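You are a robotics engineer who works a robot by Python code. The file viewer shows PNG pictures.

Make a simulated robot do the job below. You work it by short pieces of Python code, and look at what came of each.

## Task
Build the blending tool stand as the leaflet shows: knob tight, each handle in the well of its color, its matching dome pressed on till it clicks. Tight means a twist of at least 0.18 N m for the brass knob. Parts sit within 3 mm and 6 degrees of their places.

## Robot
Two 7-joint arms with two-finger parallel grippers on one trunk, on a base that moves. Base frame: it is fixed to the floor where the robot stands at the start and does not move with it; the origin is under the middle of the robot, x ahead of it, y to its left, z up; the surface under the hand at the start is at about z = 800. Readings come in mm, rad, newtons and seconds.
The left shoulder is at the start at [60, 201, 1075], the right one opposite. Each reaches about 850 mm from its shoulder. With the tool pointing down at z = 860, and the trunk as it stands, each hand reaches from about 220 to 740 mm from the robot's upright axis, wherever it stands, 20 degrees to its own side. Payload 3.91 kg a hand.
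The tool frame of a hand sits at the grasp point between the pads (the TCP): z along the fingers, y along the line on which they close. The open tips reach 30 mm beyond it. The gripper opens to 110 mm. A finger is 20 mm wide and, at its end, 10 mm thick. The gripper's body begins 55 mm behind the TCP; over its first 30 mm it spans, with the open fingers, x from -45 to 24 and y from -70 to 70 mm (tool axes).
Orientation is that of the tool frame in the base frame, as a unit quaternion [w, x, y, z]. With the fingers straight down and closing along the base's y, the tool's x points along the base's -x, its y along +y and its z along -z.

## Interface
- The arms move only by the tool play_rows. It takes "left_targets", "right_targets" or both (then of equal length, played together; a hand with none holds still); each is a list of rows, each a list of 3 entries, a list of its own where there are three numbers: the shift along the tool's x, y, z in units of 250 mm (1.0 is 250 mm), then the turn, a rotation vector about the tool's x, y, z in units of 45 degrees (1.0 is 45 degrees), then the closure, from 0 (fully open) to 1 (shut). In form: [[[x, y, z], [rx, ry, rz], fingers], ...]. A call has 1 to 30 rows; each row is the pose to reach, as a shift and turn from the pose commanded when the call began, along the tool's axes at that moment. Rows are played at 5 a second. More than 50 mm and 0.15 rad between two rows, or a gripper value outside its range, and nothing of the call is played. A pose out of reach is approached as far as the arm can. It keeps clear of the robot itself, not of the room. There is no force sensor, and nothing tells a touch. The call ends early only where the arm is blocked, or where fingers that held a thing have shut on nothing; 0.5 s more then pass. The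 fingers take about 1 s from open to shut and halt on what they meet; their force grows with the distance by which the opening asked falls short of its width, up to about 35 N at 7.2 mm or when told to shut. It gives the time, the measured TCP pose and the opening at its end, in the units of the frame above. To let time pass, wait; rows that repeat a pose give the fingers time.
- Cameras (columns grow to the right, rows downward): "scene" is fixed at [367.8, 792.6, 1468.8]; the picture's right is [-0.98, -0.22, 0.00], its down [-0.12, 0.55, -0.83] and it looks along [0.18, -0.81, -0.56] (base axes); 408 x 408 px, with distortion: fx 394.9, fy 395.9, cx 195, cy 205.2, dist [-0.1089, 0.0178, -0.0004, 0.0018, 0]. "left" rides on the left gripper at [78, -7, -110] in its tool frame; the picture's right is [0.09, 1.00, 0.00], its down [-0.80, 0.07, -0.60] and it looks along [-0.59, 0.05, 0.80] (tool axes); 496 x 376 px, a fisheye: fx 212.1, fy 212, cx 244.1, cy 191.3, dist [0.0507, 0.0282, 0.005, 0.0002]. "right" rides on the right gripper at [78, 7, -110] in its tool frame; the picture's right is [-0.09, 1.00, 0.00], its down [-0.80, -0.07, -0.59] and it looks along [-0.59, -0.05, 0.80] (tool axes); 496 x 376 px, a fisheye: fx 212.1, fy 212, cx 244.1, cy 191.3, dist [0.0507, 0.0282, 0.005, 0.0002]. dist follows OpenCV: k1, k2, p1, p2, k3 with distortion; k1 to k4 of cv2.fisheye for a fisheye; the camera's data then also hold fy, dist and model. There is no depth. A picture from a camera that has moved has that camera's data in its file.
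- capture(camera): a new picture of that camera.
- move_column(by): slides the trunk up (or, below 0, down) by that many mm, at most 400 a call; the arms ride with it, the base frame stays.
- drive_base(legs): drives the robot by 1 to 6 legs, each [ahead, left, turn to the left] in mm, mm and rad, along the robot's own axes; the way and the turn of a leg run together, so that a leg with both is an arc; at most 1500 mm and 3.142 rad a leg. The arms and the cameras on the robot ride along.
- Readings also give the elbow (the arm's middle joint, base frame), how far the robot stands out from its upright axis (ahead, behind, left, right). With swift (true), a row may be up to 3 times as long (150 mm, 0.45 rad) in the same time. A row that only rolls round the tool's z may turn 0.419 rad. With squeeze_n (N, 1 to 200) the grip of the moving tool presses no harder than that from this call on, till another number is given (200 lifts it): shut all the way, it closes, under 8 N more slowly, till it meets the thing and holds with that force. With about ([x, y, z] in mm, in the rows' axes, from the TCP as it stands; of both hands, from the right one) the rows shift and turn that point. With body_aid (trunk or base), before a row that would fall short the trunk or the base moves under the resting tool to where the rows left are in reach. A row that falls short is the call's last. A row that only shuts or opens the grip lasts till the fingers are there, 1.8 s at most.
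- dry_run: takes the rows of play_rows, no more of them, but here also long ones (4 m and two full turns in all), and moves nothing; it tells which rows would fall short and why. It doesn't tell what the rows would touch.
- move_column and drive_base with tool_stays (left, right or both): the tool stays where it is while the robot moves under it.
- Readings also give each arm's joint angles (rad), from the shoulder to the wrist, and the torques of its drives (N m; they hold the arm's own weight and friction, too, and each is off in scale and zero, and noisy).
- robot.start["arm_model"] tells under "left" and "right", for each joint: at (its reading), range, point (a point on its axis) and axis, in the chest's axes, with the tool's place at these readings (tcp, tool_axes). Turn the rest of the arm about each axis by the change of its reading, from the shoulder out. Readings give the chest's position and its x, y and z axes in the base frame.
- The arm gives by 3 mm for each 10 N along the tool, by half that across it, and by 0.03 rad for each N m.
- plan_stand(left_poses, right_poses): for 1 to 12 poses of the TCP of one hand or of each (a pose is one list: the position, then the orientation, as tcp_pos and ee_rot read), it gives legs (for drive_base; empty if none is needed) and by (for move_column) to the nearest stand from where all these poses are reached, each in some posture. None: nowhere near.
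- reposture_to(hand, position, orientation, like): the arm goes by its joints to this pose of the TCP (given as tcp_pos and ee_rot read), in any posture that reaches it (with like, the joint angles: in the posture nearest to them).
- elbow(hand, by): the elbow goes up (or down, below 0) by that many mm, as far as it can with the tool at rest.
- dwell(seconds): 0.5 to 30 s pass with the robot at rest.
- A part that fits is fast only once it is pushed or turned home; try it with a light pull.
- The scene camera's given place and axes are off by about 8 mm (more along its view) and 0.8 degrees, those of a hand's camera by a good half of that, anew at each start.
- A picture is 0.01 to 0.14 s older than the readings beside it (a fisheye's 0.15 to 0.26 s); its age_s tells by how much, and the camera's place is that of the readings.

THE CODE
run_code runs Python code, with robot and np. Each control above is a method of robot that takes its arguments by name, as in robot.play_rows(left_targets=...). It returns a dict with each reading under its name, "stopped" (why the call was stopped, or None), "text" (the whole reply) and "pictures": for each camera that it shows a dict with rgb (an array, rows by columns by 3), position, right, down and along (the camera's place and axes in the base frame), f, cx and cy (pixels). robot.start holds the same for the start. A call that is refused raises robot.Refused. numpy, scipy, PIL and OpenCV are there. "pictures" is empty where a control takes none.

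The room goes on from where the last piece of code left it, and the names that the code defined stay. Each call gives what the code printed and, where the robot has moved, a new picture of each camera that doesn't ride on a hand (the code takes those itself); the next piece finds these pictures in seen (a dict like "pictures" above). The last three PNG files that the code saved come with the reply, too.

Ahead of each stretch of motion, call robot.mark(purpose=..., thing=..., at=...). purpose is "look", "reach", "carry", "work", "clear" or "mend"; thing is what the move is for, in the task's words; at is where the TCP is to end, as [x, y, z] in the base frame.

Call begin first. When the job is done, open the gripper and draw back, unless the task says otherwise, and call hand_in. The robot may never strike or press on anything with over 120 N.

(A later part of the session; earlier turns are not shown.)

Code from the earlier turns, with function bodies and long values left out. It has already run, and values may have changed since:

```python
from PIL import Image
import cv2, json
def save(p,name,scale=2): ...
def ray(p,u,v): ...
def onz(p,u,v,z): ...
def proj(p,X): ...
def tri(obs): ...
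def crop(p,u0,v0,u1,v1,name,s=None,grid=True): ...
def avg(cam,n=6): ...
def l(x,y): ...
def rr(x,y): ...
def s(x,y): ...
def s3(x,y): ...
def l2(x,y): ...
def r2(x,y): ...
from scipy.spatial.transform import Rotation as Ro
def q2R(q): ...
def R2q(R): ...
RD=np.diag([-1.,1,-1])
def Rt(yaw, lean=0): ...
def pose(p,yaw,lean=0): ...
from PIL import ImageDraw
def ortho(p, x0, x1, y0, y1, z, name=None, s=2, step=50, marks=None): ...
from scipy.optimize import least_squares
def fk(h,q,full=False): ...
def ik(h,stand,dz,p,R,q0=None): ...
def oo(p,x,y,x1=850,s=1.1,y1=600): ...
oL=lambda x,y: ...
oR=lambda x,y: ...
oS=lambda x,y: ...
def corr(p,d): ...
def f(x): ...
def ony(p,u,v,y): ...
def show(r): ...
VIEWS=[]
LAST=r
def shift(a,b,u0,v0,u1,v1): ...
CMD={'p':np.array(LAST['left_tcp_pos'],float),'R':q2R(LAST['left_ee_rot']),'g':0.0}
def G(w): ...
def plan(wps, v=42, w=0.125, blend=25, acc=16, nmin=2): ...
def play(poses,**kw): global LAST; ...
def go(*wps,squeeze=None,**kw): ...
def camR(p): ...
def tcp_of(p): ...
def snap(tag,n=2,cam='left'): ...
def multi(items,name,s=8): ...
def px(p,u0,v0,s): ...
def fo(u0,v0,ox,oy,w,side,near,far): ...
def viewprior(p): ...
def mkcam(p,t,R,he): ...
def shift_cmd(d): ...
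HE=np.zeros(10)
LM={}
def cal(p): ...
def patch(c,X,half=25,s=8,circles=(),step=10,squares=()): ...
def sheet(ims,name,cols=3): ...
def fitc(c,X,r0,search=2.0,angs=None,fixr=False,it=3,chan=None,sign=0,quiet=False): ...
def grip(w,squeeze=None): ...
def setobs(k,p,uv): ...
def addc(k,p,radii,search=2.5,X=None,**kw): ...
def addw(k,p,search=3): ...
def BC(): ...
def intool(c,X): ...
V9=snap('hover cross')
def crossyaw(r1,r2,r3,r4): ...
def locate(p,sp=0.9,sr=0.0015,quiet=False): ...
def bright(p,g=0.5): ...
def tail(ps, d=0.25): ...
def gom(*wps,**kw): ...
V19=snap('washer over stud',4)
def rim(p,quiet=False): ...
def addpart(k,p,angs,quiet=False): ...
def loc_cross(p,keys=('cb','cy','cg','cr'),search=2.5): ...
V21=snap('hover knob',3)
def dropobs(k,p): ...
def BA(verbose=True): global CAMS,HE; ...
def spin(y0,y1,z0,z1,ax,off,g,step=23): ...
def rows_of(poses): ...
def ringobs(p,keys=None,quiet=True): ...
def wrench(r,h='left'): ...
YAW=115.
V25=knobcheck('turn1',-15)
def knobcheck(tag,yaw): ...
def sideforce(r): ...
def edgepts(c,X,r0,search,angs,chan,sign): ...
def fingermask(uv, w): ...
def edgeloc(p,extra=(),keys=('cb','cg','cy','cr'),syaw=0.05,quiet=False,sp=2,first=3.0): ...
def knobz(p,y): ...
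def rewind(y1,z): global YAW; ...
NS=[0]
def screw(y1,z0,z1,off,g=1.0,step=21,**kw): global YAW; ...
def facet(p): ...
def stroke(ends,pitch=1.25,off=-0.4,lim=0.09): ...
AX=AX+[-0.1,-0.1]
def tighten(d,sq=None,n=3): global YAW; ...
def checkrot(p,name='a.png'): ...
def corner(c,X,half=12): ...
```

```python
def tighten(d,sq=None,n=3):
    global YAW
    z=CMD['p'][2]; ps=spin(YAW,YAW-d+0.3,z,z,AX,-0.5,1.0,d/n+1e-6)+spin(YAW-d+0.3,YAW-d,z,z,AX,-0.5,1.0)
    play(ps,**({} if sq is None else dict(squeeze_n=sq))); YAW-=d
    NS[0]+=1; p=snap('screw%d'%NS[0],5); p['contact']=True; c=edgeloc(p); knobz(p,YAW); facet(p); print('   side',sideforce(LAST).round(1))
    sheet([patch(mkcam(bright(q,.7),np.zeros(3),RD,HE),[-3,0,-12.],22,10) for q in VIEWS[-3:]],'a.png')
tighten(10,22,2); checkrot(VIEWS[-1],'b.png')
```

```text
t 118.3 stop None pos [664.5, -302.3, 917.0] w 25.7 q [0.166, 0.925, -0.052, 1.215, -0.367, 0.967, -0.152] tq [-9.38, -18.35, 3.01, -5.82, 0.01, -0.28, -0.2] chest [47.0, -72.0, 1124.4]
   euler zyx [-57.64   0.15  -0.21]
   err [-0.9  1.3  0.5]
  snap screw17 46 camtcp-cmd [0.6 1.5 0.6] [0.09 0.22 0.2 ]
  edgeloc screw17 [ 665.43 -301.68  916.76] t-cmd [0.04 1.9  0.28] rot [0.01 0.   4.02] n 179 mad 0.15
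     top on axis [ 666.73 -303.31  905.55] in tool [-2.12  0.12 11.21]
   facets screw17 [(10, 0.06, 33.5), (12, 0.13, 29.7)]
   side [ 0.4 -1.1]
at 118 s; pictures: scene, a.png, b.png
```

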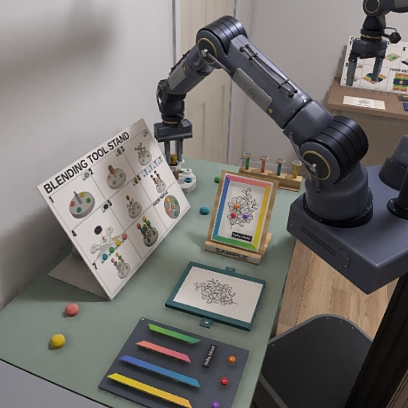

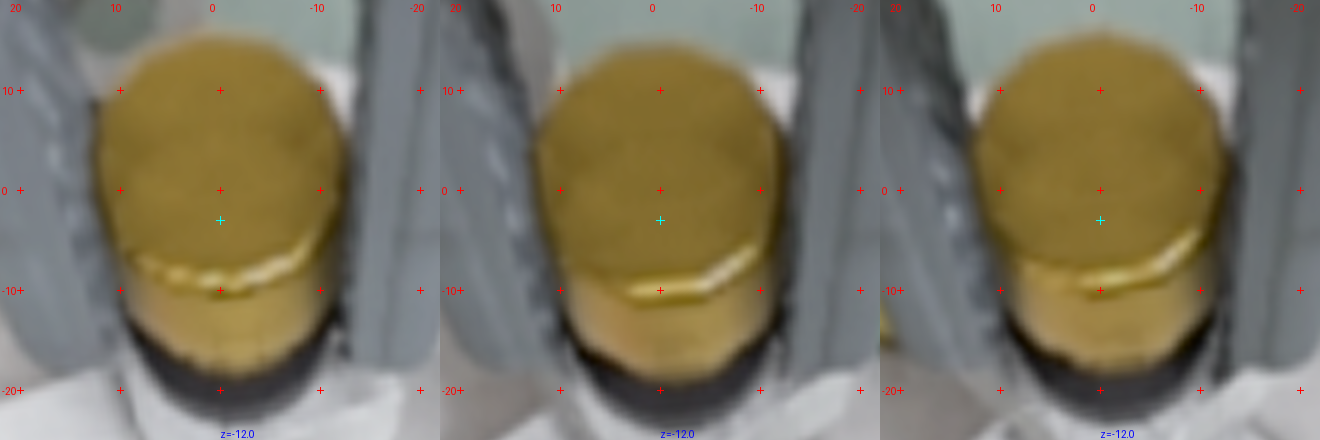

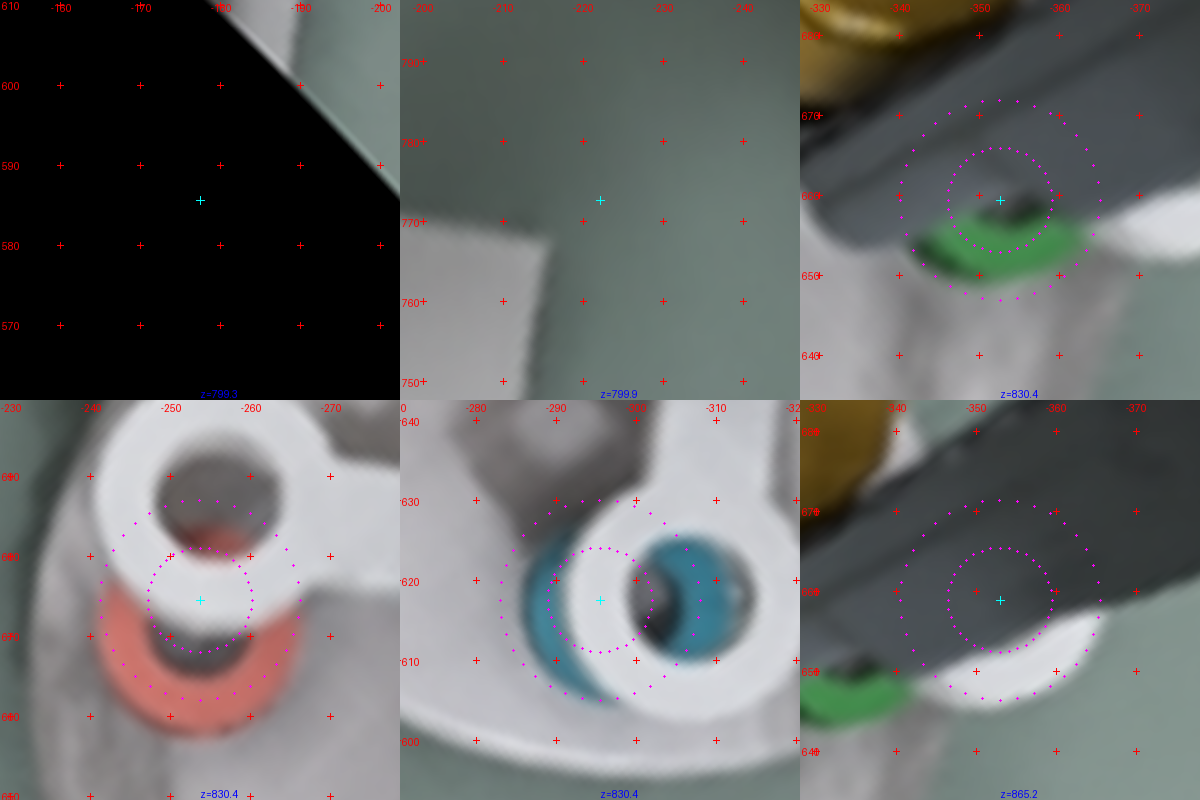

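```python
WCH={'wg':[-0.5,1,-0.5],'wr':[1,-0.5,-0.5],'wb':[-1,0.4,0.6],'wy':[0.5,0.5,-1]}
def wellpts(c,k,X,search,w):
    out=[]; a0=np.degrees(np.arctan2(*(X-c['position'])[[1,0]]))
    for r0,sg,angs,Z in [(6.5,1,a0+180+np.arange(-85,86,6),X),(12.47,-1,a0+np.arange(-90,91,5),X),(12.47,-1,a0+180+np.arange(-85,86,5),X-[0,0,WH])]:
        uv=edgepts(c,Z,r0,search,angs,WCH[k],sg); uv=uv[fingermask(uv,w)]
        for u,v in uv:
            if min(np.linalg.norm((onz(c,u,v,z)-LM['c'+k[1]])[:2]) for z in (865.2,859.5))<13.8: continue
            out.append(np.r_[onz(c,u,v,Z[2])[:2],r0])
    return np.array(out).reshape(-1,3)
WH=8.0
def wellfit(p,quiet=False):
    c=cal(p); B=BC(); x=np.zeros(3)
    def W(k,x): return B+Ro.from_euler('z',x[2]).apply(LM[k]-B)+[x[0],x[1],0]
    for search in [4,2,1.2]:
        D={k:wellpts(c,k,W(k,x),search,p['read']['left_gripper_width']) for k in WCH}
        s_=least_squares(lambda x:np.concatenate([np.linalg.norm(d[:,:2]-W(k,x)[:2],axis=1)-d[:,2] for k,d in D.items()]),x,loss='cauchy',f_scale=search*0.15,x_scale=[1,1,.02]); x=s_.x
    if not quiet: print('  wells vs cross',p['tag'],x[:2].round(2),'deg',np.degrees(x[2]).round(2),{k:len(d) for k,d in D.items()},'mad',np.median(np.abs(s_.fun)).round(2))
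    return x
print('initial',crossyaw(LM['wb'],LM['wr'],LM['wy'],LM['wg']),crossyaw(LM['cb'],LM['cr'],LM['cy'],LM['cg']))
for p in [V19,V25]+VIEWS[29:]:
    if p['tag'] in CAMS: wellfit(p)
```

```text
initial -8.707337529889074 -8.847111754627818
  wells vs cross washer over stud [ 0.07 -0.03] deg -0.04 {'wg': 68, 'wr': 69, 'wb': 15, 'wy': 0} mad 0.31
  wells vs cross turn1 [-0.07 -0.11] deg -0.08 {'wg': 70, 'wr': 71, 'wb': 21, 'wy': 0} mad 0.29
  wells vs cross screw1 [0.15 0.08] deg -0.3 {'wg': 63, 'wr': 63, 'wb': 28, 'wy': 0} mad 0.37
  wells vs cross screw2 [-0.46 -0.44] deg 0.08 {'wg': 0, 'wr': 24, 'wb': 36, 'wy': 67} mad 0.26
  wells vs cross screw3 [-0.82  0.87] deg 0.67 {'wg': 24, 'wr': 25, 'wb': 0, 'wy': 34} mad 0.32
  wells vs cross screw4 [0.26 0.26] deg -0.06 {'wg': 65, 'wr': 69, 'wb': 26, 'wy': 0} mad 0.38
  wells vs cross screw5 [-0.66 -0.45] deg 0.04 {'wg': 0, 'wr': 23, 'wb': 43, 'wy': 72} mad 0.24
  wells vs cross screw6 [-0.8   0.65] deg 0.56 {'wg': 25, 'wr': 30, 'wb': 0, 'wy': 32} mad 0.29
  wells vs cross screw7 [0.39 0.11] deg 0.34 {'wg': 34, 'wr': 0, 'wb': 44, 'wy': 30} mad 0.35
  wells vs cross screw8 [ 0.23 -0.76] deg 0.08 {'wg': 28, 'wr': 48, 'wb': 32, 'wy': 0} mad 0.51
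  wells vs cross screw9 [-1.35 -0.53] deg 0.35 {'wg': 0, 'wr': 33, 'wb': 23, 'wy': 52} mad 0.38
  wells vs cross screw10 [-0.95  1.05] deg 0.63 {'wg': 30, 'wr': 26, 'wb': 0, 'wy': 31} mad 0.24
  wells vs cross screw11 [-0.25  0.48] deg 0.51 {'wg': 17, 'wr': 0, 'wb': 37, 'wy': 66} mad 0.24
  wells vs cross screw12 [0.43 0.42] deg 1.5 {'wg': 33, 'wr': 0, 'wb': 52, 'wy': 25} mad 0.41
  wells vs cross screw13 [0.15 0.15] deg 1.29 {'wg': 67, 'wr': 75, 'wb': 25, 'wy': 0} mad 0.29
  wells vs cross screw14 [ 0.17 -0.11] deg 1.68 {'wg': 60, 'wr': 75, 'wb': 22, 'wy': 0} mad 0.27
  wells vs cross screw15 [ 0.02 -0.2 ] deg 2.62 {'wg': 46, 'wr': 74, 'wb': 21, 'wy': 0} mad 0.21
  wells vs cross screw16 [ 0.25 -0.36] deg 3.03 {'wg': 28, 'wr': 70, 'wb': 21, 'wy': 0} mad 0.24
  wells vs cross screw17 [ 0.32 -0.57] deg 3.86 {'wg': 13, 'wr': 66, 'wb': 25, 'wy': 5} mad 0.29
at 118 s; pictures: none, as the robot has not moved
```

```python
tighten(18,200,3); wellfit(VIEWS[-1]); checkrot(VIEWS[-1],'b.png')
```

```text
t 119.4 stop None pos [665.0, -302.7, 917.0] w 25.6 q [0.199, 0.925, 0.009, 1.215, -0.426, 0.976, -0.426] tq [-9.66, -17.96, 3.36, -6.02, 0.0, -0.16, -0.3] chest [47.0, -71.9, 1124.8]
   euler zyx [-75.3    0.02  -0.16]
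   err [-0.5  0.8  0.5]
  snap screw18 47 camtcp-cmd [2.  0.7 0.1] [0.06 0.09 0.59]
  edgeloc screw18 [ 666.21 -302.14  916.58] t-cmd [0.67 1.38 0.1 ] rot [-0.    0.03  4.63] n 186 mad 0.15
     top on axis [ 666.66 -303.23  905.7 ] in tool [-1.19  0.1  10.88]
   facets screw18 [(10, 0.12, 12.5), (12, 0.24, 6.2)]
   side [ 0.1 -0.7]
  wells vs cross screw18 [-0.2 -0.8] deg 4.0 {'wg': 0, 'wr': 54, 'wb': 19, 'wy': 40} mad 0.2
at 119 s; pictures: scene, a.png, b.png
```

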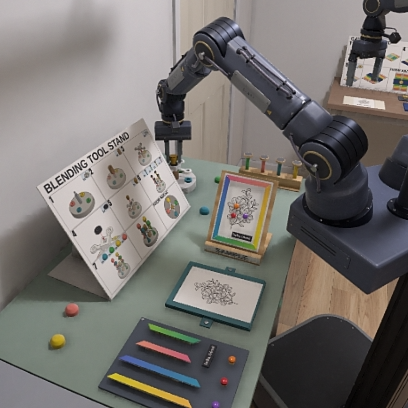

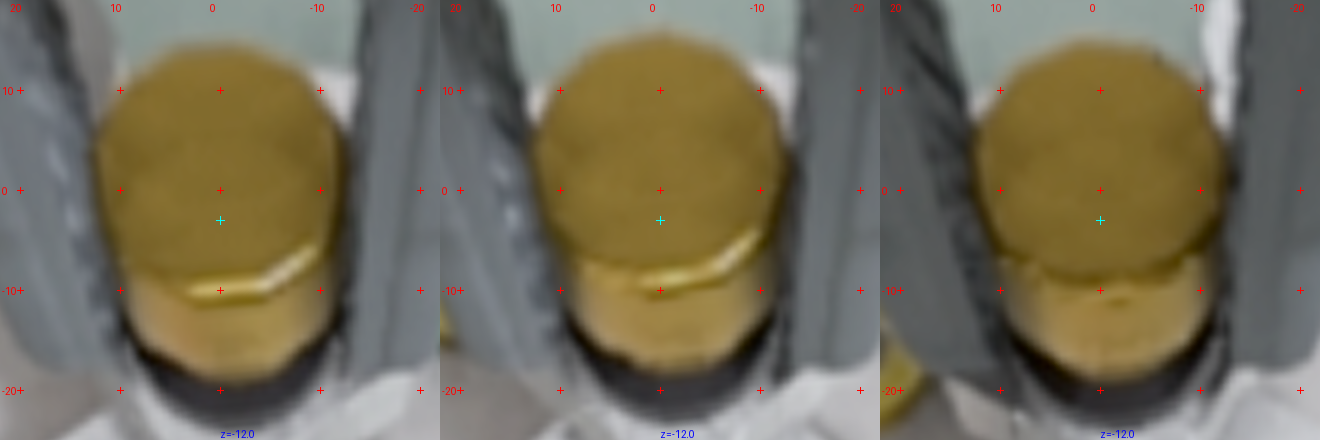

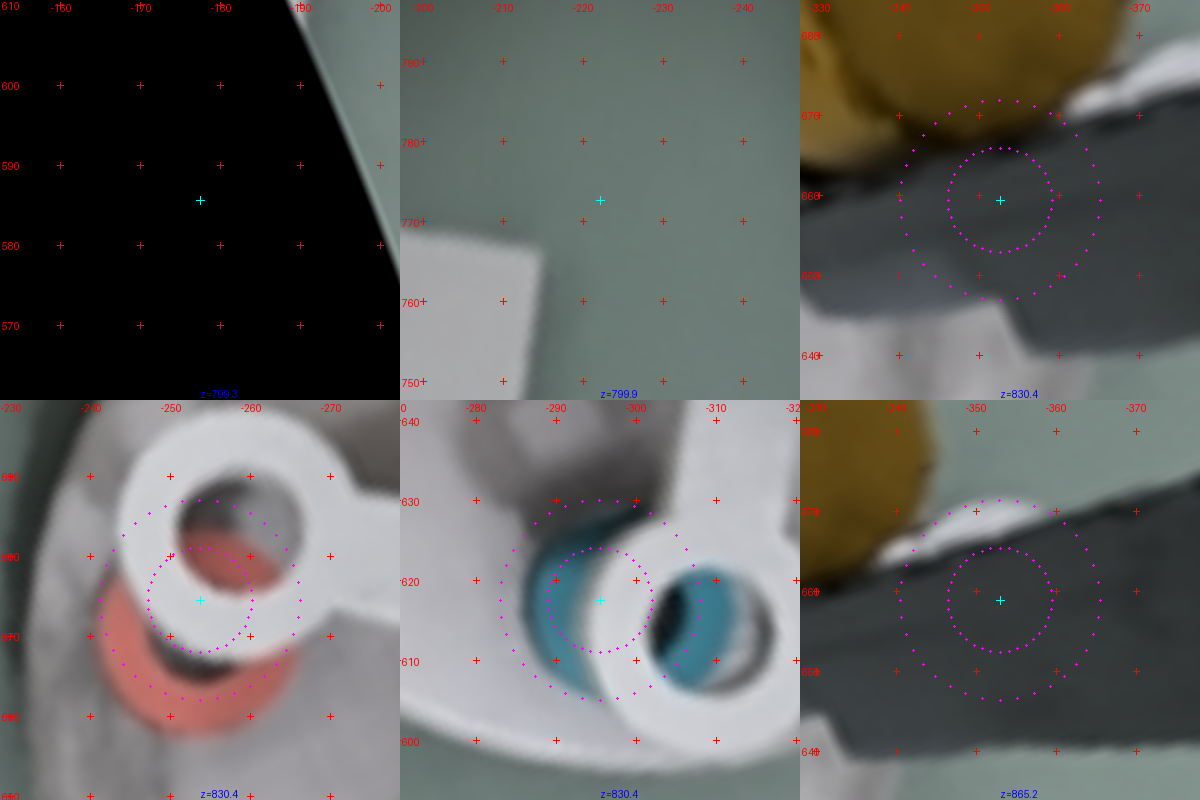

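```python
robot.mark(purpose='mend',thing='white cross: turn its rings back over the wells',at=[666,-303,897])
play([(CMD['p'],CMD['R'],G(44))])
screw(-12.9,916.5,916.5,0.0,g=G(44),step=16)
V30=snap('after tight',4); c=edgeloc(V30,first=4.5); x=wellfit(V30); checkrot(V30,'b.png'); crop(V30,150,50,350,230,'a.png',5)
```

```text
t 120.4 stop None pos [664.9, -304.4, 917.3] w 44.1 q [0.199, 0.927, 0.012, 1.211, -0.428, 0.979, -0.435] tq [-7.62, -18.81, 2.46, -5.57, -0.1, 0.02, -0.04] chest [46.8, -72.1, 1124.8]
   euler zyx [-75.94   0.09  -0.07]
   err [-0.6 -0.9  0.8]
t 122.2 stop None pos [665.2, -303.9, 917.1] w 44.1 q [0.08, 0.937, -0.209, 1.21, -0.218, 0.946, 0.546] tq [-8.25, -18.0, 1.19, -5.74, 0.06, 0.07, 0.03] chest [46.8, -72.1, 1125.3]
   euler zyx [-12.86   0.01   0.11]
   err [-0.5  0.1  0.6]
  snap after tight 48 camtcp-cmd [ 1.   0.4 -0. ] [ 0.17  0.07 -0.11]
  edgeloc after tight [ 665.17 -302.63  915.9 ] t-cmd [-0.49  1.36 -0.6 ] rot [-0.01  0.02  4.5 ] n 221 mad 0.14
  wells vs cross after tight [ 0.69 -0.26] deg 4.69 {'wg': 55, 'wr': 79, 'wb': 27, 'wy': 0} mad 0.26
at 122 s; pictures: scene, b.png, a.png
```

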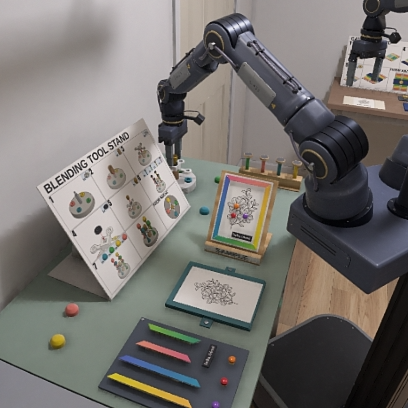

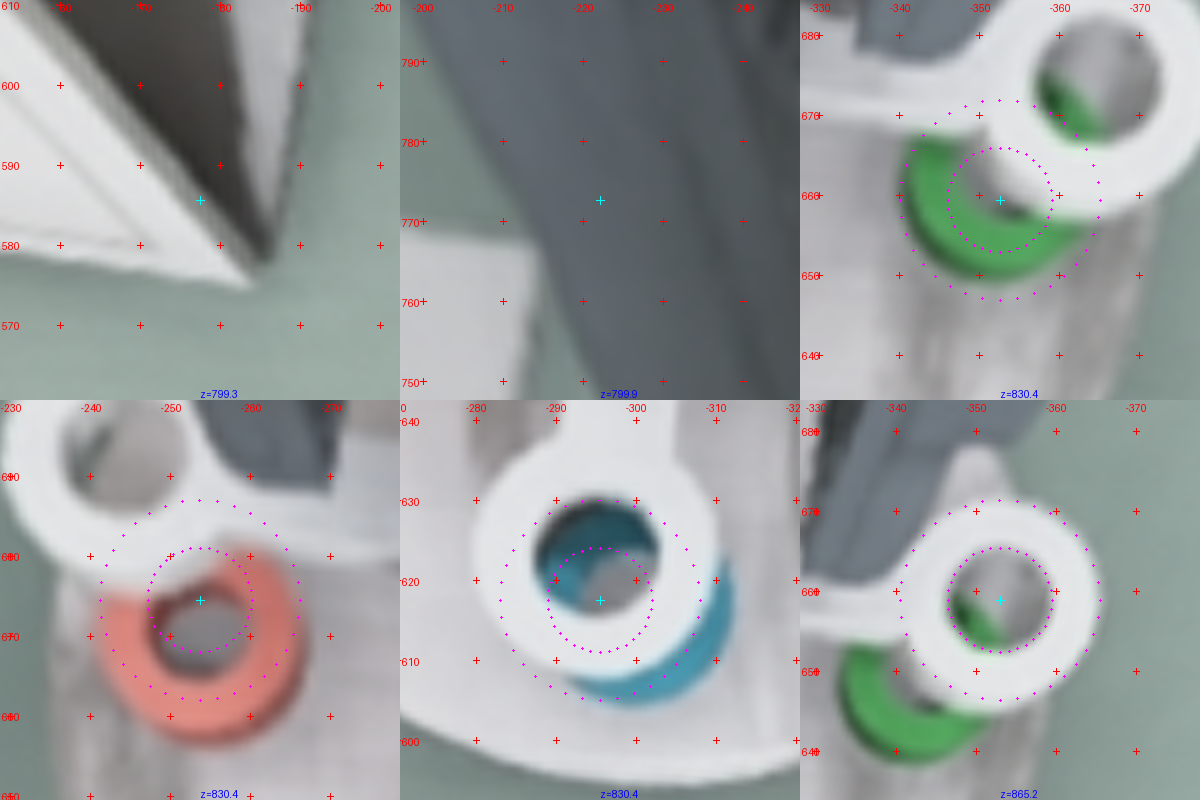

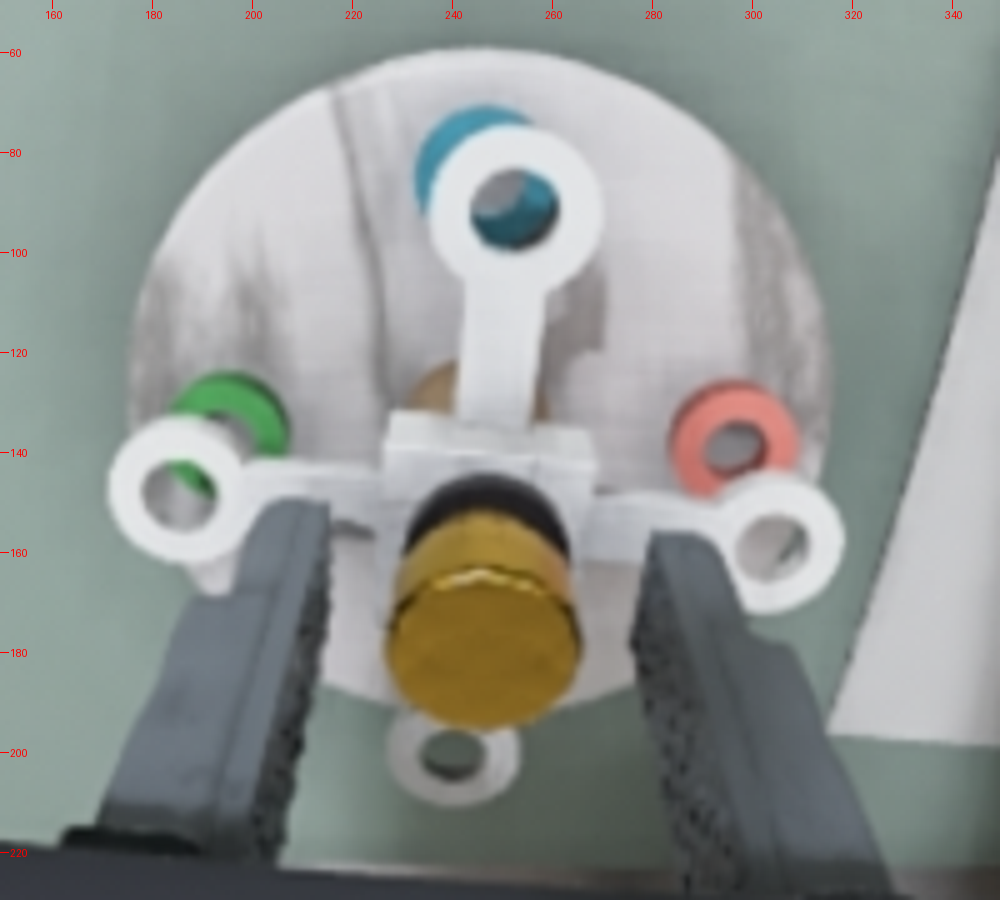

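```python
AX=AX+[1.2,-1.0]; YAW=-13.3
go(([*AX,897.8],Rt(YAW),G(40)),v=9,acc=6)
grip(0,squeeze=30)
def crossturn(d,n):
    global YAW
    z=CMD['p'][2]; play(spin(YAW,YAW+d,z,z,AX,0,1.0,abs(d)/n+1e-6)); YAW+=d
    NS[0]+=1; p=snap('cross%d'%NS[0],4); p['contact']=True; c=edgeloc(p,first=4.5); x=wellfit(p); print('   side',sideforce(LAST).round(1)); checkrot(p,'b.png'); crop(p,150,50,350,230,'a.png',5); return p
V31=crossturn(2.0,8)
```

```text
t 123.2 stop None pos [668.4, -304.4, 899.0] w 41.3 q [0.099, 0.972, -0.204, 1.203, -0.216, 0.913, 0.531] tq [-7.96, -18.63, 1.52, -5.58, -0.03, -0.08, 0.0] chest [46.8, -72.2, 1125.3]
   euler zyx [-13.33   0.2   -0.25]
   err [1.5 0.6 1.2]
t 124.3 stop None pos [666.3, -303.2, 898.3] w 31.2 q [0.098, 0.972, -0.204, 1.203, -0.216, 0.915, 0.532] tq [-7.59, -19.43, 1.59, -6.13, -0.09, -0.23, -0.08] chest [46.8, -72.0, 1125.3]
   euler zyx [-13.21   0.32  -0.27]
   err [-0.6  1.8  0.5]
t 126.2 stop None pos [666.3, -303.2, 898.3] w 31.1 q [0.094, 0.972, -0.211, 1.204, -0.209, 0.913, 0.557] tq [-10.15, -17.6, 2.04, -6.08, 0.71, -0.09, 0.14] chest [47.0, -72.0, 1125.3]
   euler zyx [-11.82   0.1   -0.13]
   err [-0.6  1.8  0.5]
  snap cross19 49 camtcp-cmd [2.6 1.6 0.4] [-0.06  0.15 -0.51]
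  edgeloc cross19 [ 667.44 -303.55  897.86] t-cmd [0.58 1.45 0.06] rot [-0.01  0.04  3.06] n 244 mad 0.15
  wells vs cross cross19 [ 0.48 -0.19] deg 3.3 {'wg': 62, 'wr': 80, 'wb': 24, 'wy': 0} mad 0.4
   side [-2.8 -3.4]
at 126 s; pictures: scene, b.png, a.png
```

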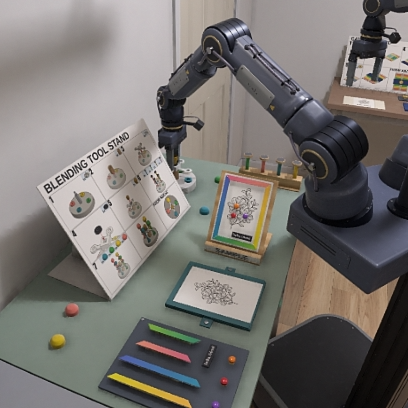

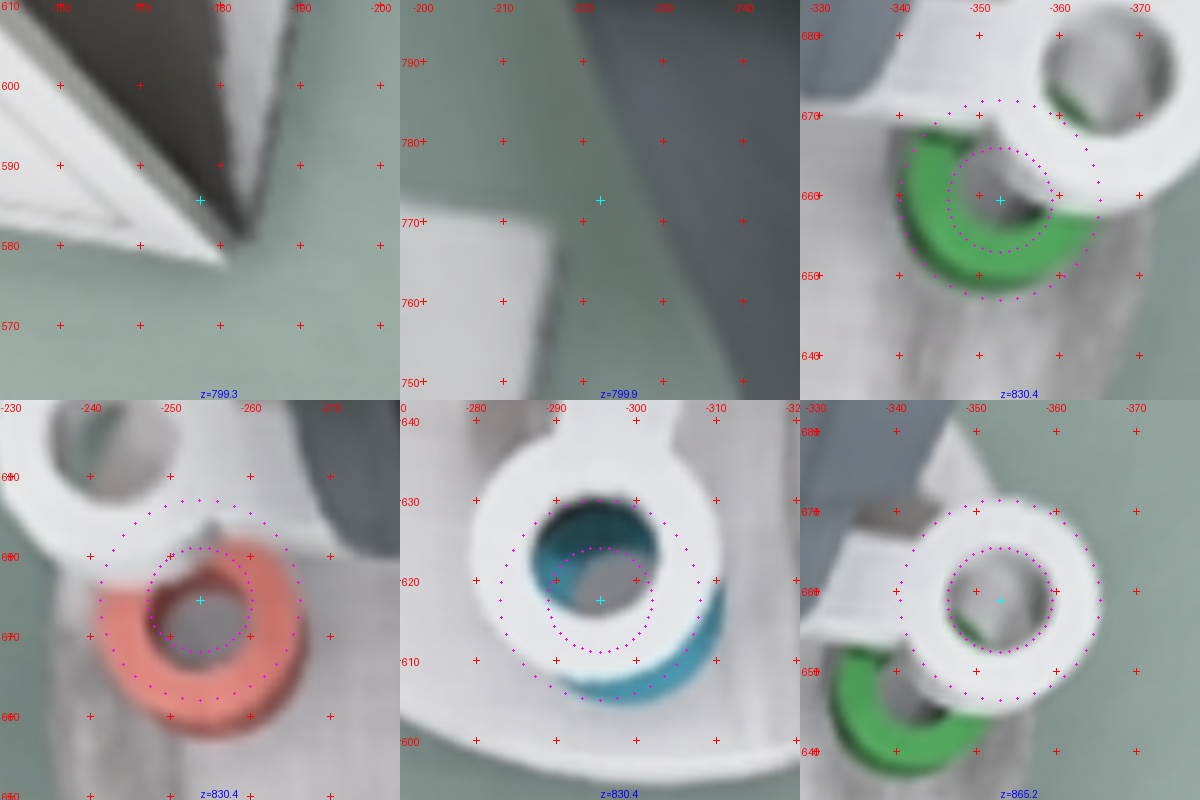

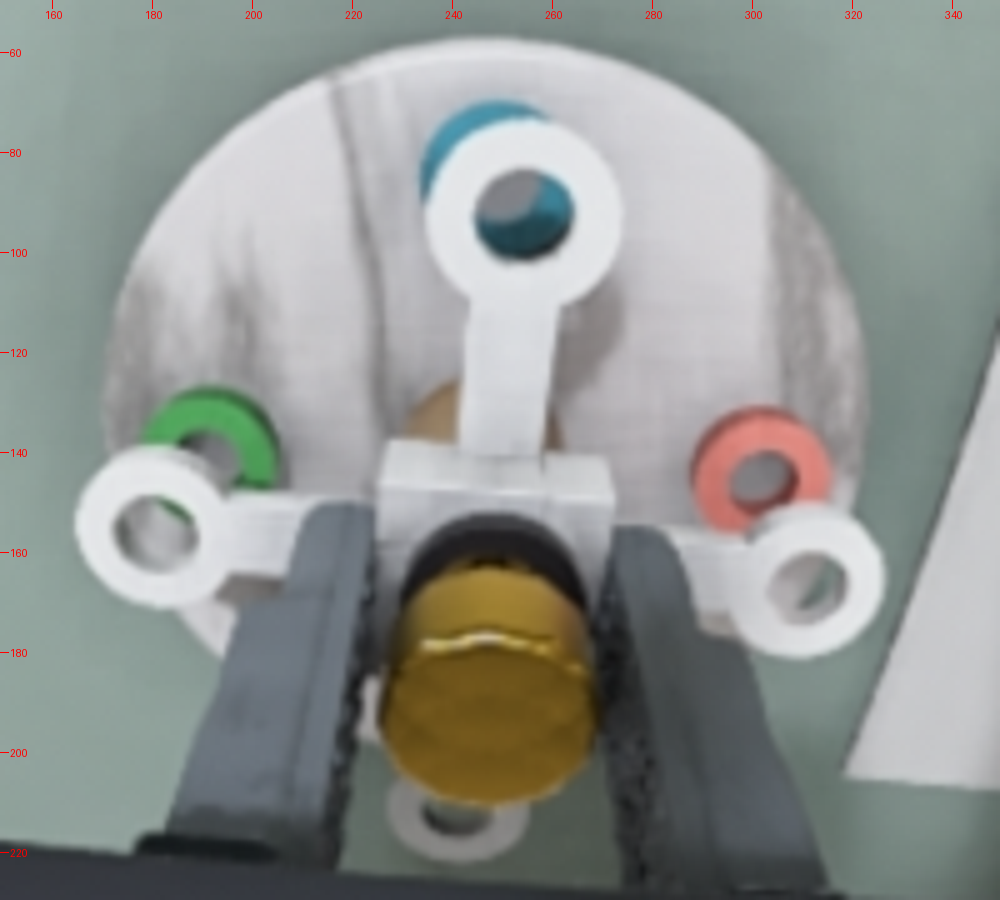

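```python
AX=AX+[0.7,0.6]
V32=crossturn(3.5,15)
```

```text
t 129.3 stop None pos [666.4, -303.1, 898.3] w 31.1 q [0.089, 0.974, -0.223, 1.203, -0.194, 0.913, 0.606] tq [-7.48, -19.84, 0.76, -6.23, -0.12, -0.23, 0.15] chest [46.7, -72.2, 1125.3]
   euler zyx [-8.38  0.11 -0.12]
   err [-1.2  1.3  0.5]
  snap cross20 50 camtcp-cmd [-0.9  0.3  0.3] [-0.15  0.31 -0.68]
  edgeloc cross20 [ 667.49 -303.51  897.88] t-cmd [-0.07  0.89  0.08] rot [ 0.02  0.04 -0.22] n 244 mad 0.15
  wells vs cross cross20 [ 0.27 -0.48] deg -0.19 {'wg': 72, 'wr': 73, 'wb': 18, 'wy': 0} mad 0.36
   side [ 0.9 -0.4]
at 129 s; pictures: scene, b.png, a.png
```

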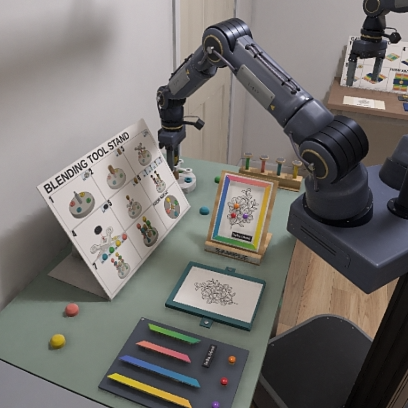

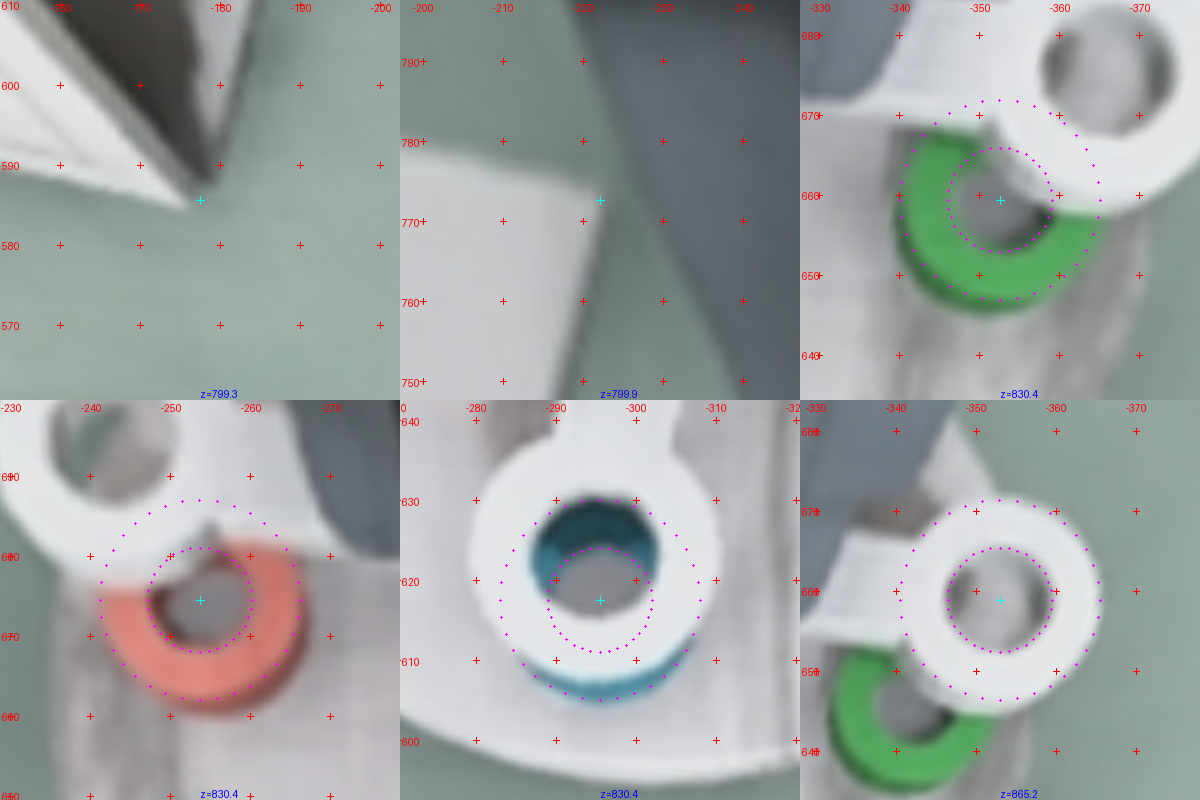

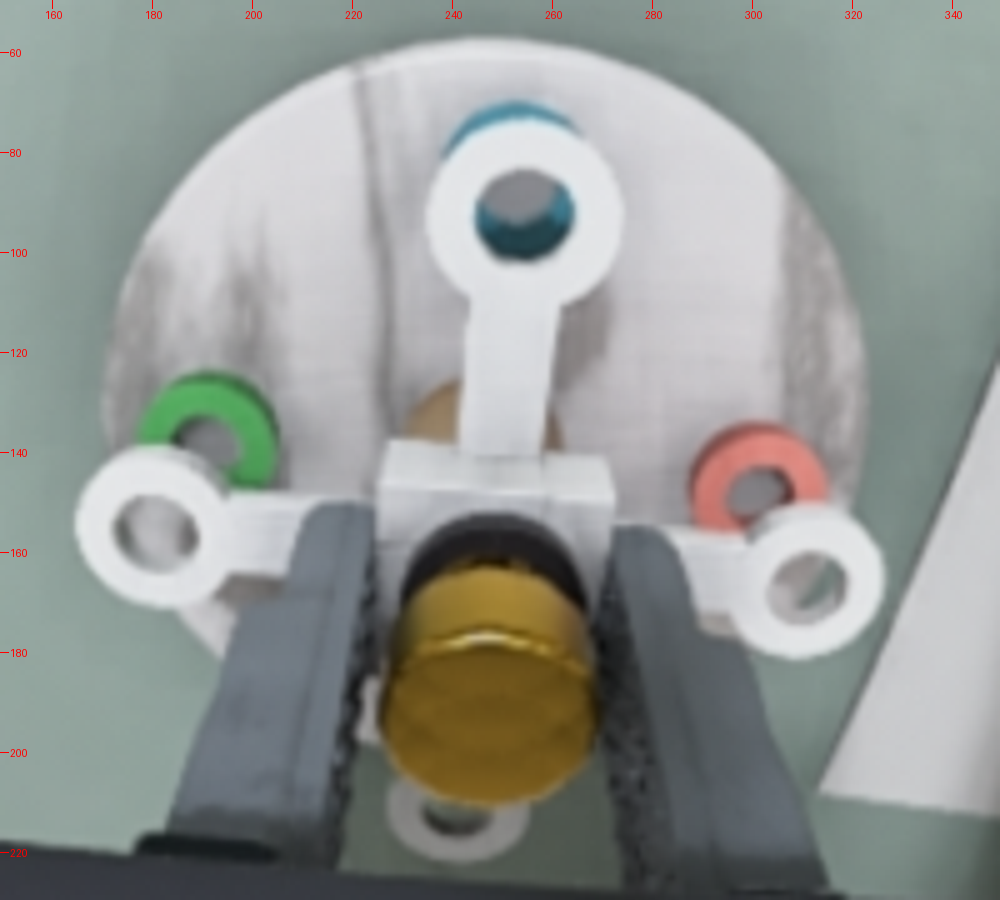

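```python
z=CMD['p'][2]; ps=spin(YAW,YAW+0.4,z,z,AX,0,1.0,0.21); YAW+=0.4
play(ps+[(ps[-1][0],ps[-1][1],G(40))])
robot.mark(purpose='work',thing='brass knob: tighten it',at=[667,-303,916.5])
AX=np.array([666.7,-303.9])
go(([*AX,916.3],None,G(36)),v=10,acc=8)
grip(0,squeeze=200)
tighten(6,None,1); wellfit(VIEWS[-1])
```

```text
t 130.2 stop None pos [668.8, -302.9, 897.7] w 40.2 q [0.087, 0.977, -0.225, 1.196, -0.19, 0.916, 0.618] tq [-8.5, -18.5, 1.02, -5.89, 0.05, 0.08, 0.02] chest [46.9, -72.2, 1125.3]
   euler zyx [-7.57  0.21 -0.24]
   err [ 1.2  1.5 -0.1]
t 131.1 stop None pos [665.3, -301.9, 917.2] w 37.3 q [0.072, 0.939, -0.229, 1.208, -0.19, 0.944, 0.621] tq [-8.04, -17.99, 1.27, -5.93, -0.08, 0.05, 0.02] chest [46.8, -72.1, 1125.3]
   euler zyx [-7.45  0.22 -0.13]
   err [-1.4  2.   0.9]
t 131.9 stop None pos [665.7, -302.0, 917.3] w 25.6 q [0.073, 0.939, -0.229, 1.206, -0.19, 0.946, 0.62] tq [-7.51, -18.77, 1.31, -5.29, -0.18, 0.06, -0.05] chest [46.8, -72.2, 1125.3]
   euler zyx [-7.45  0.34 -0.14]
   err [-1.   1.9  1. ]
t 132.5 stop None pos [665.0, -302.0, 917.3] w 25.5 q [0.079, 0.934, -0.213, 1.215, -0.213, 0.939, 0.546] tq [-6.4, -19.05, 1.05, -5.16, -0.85, 0.15, -0.26] chest [46.3, -72.7, 1125.8]
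   euler zyx [-12.74  -0.11   0.01]
   err [-1.2  1.8  1. ]
  snap screw21 51 camtcp-cmd [1.1 0.3 1.6] [-0.07 -0.03  0.66]
  edgeloc screw21 [ 666.47 -303.33  916.65] t-cmd [0.25 0.46 0.35] rot [0.02 0.03 0.79] n 251 mad 0.15
     top on axis [ 666.96 -303.35  905.16] in tool [-0.47  0.08 11.49]
   facets screw21 [(10, 0.25, 20.0), (12, 0.11, 9.7)]
   side [2.4 3.6]
  wells vs cross screw21 [ 0.23 -0.44] deg -0.93 {'wg': 71, 'wr': 69, 'wb': 20, 'wy': 0} mad 0.35
at 133 s; pictures: scene, a.png
```

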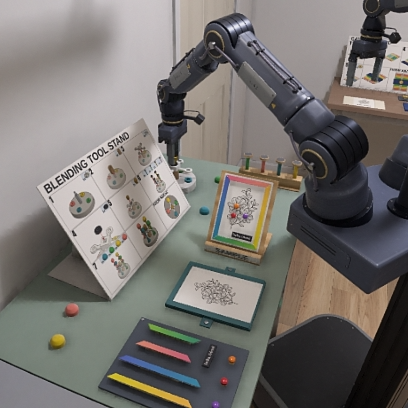

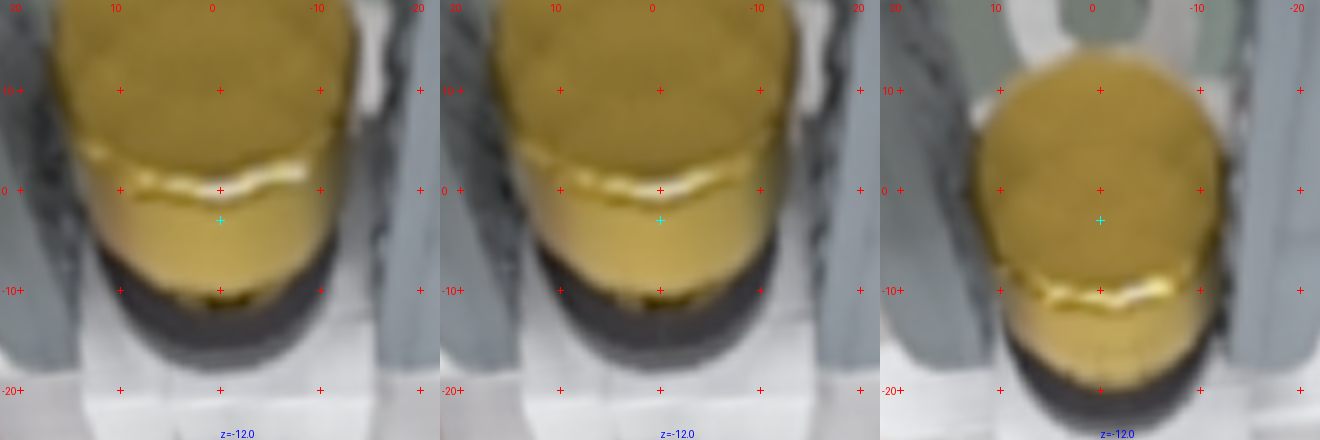

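```python
robot.mark(purpose='clear',thing='brass knob',at=[667,-303,960])
grip(42)
V33=snap('knob released',3); c=edgeloc(V33); x33=wellfit(V33)
d=np.array([0.3,0.8,0.3]); CMD['p']=CMD['p']+d
robot.mark(purpose='reach',thing='yellow handle',at=[276,-377,908])
ps=tail(plan([([*CMD['p'][:2],965],None,None),([330,-365,975],Rt(-8.7),G(48)),([277,-377,948],Rt(-8.7),G(48))],blend=22))
print(len(ps),robot.dry_run(left_targets=rows_of(ps))['text'])
play(ps)
V34=snap('hover yellow',3); save(V34,'a.png',2); R2=avg('right',2); save(R2,'b.png',2)
```

```text
t 133.5 stop None pos [666.4, -302.1, 916.7] w 42.5 q [0.082, 0.935, -0.209, 1.216, -0.216, 0.939, 0.534] tq [-8.43, -18.04, 1.68, -5.91, -0.07, -0.08, 0.04] chest [46.2, -72.3, 1125.8]
   euler zyx [-13.33   0.     0.  ]
   err [0.2 1.7 0.4]
  snap knob released 52 camtcp-cmd [ 2.9  1.7 -0.3] [ 0.08 -0.   -0.01]
  edgeloc knob released [ 666.78 -301.59  916.77] t-cmd [0.56 2.19 0.47] rot [ 0.03  0.02 -0.26] n 236 mad 0.14
  wells vs cross knob released [ 0.2  -0.37] deg -0.44 {'wg': 70, 'wr': 70, 'wb': 19, 'wy': 0} mad 0.27
15 every row is in reach
t 137.4 stop None pos [274.6, -378.7, 949.4] w 48.6 q [-0.78, 0.853, -0.213, 1.831, -0.194, 0.684, 1.484] tq [-4.52, -14.14, 1.15, -4.46, -0.11, -0.11, -0.03] chest [47.4, -73.1, 1125.1]
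   euler zyx [-8.72  0.01  0.11]
   err [-2.4 -1.7  1.4]
  snap hover yellow 53 camtcp-cmd [-0.1 -0.5  1. ] [-0.03  0.03  0.05]
at 137 s; pictures: scene, a.png, b.png
```

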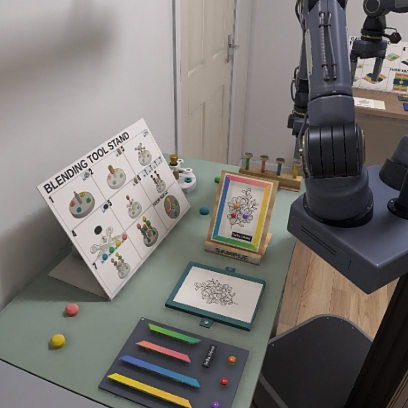

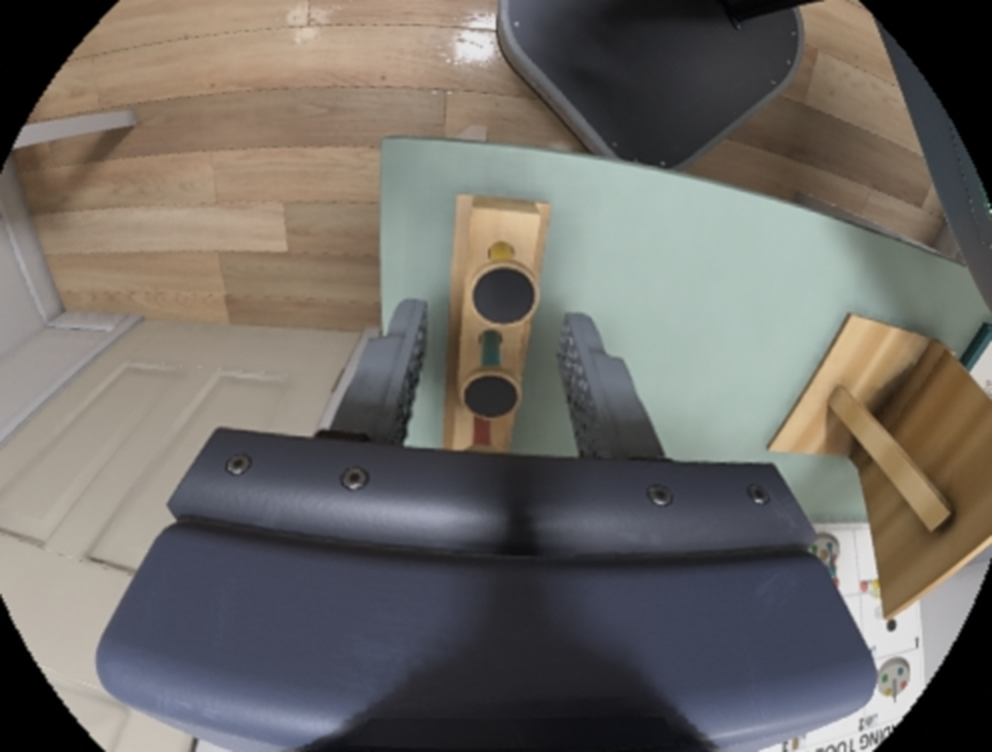

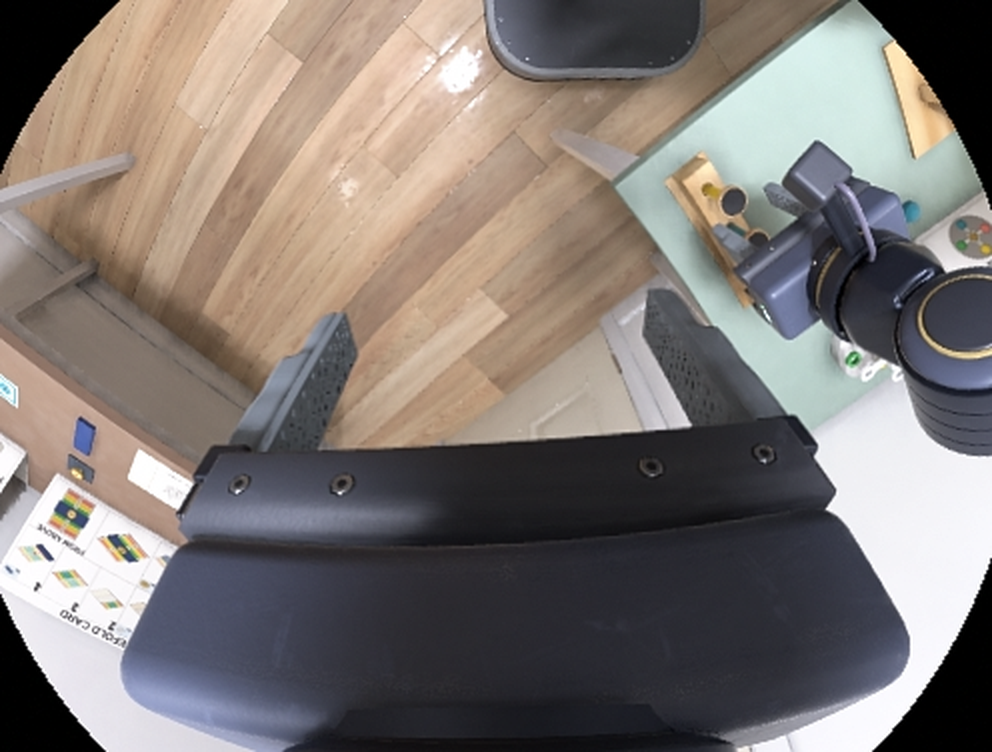

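```python
HZ=889.8
def head(c,X,search=4,quiet=False):
    X,r_=fitc(c,X,13,search,chan=[1,0.5,0],sign=1,quiet=True); return fitc(c,X,r_,1.2,chan=[1,0.5,0],sign=1,quiet=quiet)
c=cal(V34)
Hy,_=head(c,onz(c,252,147,HZ)); Hb,_=head(c,onz(c,245,198,HZ)); fitc(c,Hy,15,1,chan=[1,0,-1],sign=-1)
c21=cal(V21); Hg,_=head(c21,[*LM['hg'][:2],HZ]); Hr,_=head(c21,[*LM['hr'][:2],HZ]); c9=cal(V9); head(c9,Hg); head(c9,Hr)
def side(c,X,z0,z1,half=25,s=8):
    # picture on the upright plane through X that faces the camera
    d=np.array(X)-c['position']; n=np.array([-d[1],d[0],0]); n/=np.linalg.norm(n)
    zs=z1-(np.arange(int((z1-z0)*s))+.5)/s; ts=half-(np.arange(int(2*half*s))+.5)/s
    Pn=np.array([X[0],X[1],0])+ts[None,:,None]*n+zs[:,None,None]*np.array([0,0,1.]); uv=proj(c,Pn).astype(np.float32)
    im=Image.fromarray(cv2.remap(c['rgb'],uv[...,0],uv[...,1],cv2.INTER_CUBIC)); dr=ImageDraw.Draw(im)
    for z in range(int(np.ceil(z0/10)*10),int(z1),10):
        y=(z1-z)*s; dr.text((2,y-5),str(z),fill=(255,0,0))
        for t in (-15,-5,0,5,15): dr.line([(half+t)*s-2,y,(half+t)*s+2,y],fill=(255,0,255))
    return im
sheet([side(c21,Hg,795,910),side(c9,Hr,795,910),side(c,Hy,795,910)],'a.png')
sheet([patch(c,Hy,25,10,circles=[13,15]),patch(c,[*Hy[:2],838],25,10,circles=[5.5])],'b.png')
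```

```text
circle [ 277.1  -373.33  889.8 ] r 13.21 mad 0.07
  circle [ 330.86 -382.13  889.8 ] r 13.23 mad 0.1
  circle [ 277.1  -374.37  889.8 ] r 16.67 mad 0.4
  circle [ 435.23 -400.53  889.8 ] r 13.32 mad 0.06
  circle [ 381.76 -392.06  889.8 ] r 13.24 mad 0.14
  circle [ 435.05 -399.9   889.8 ] r 13.19 mad 0.06
  circle [ 382.1  -391.17  889.8 ] r 13.26 mad 0.03
at 137 s; pictures: a.png, b.png
```

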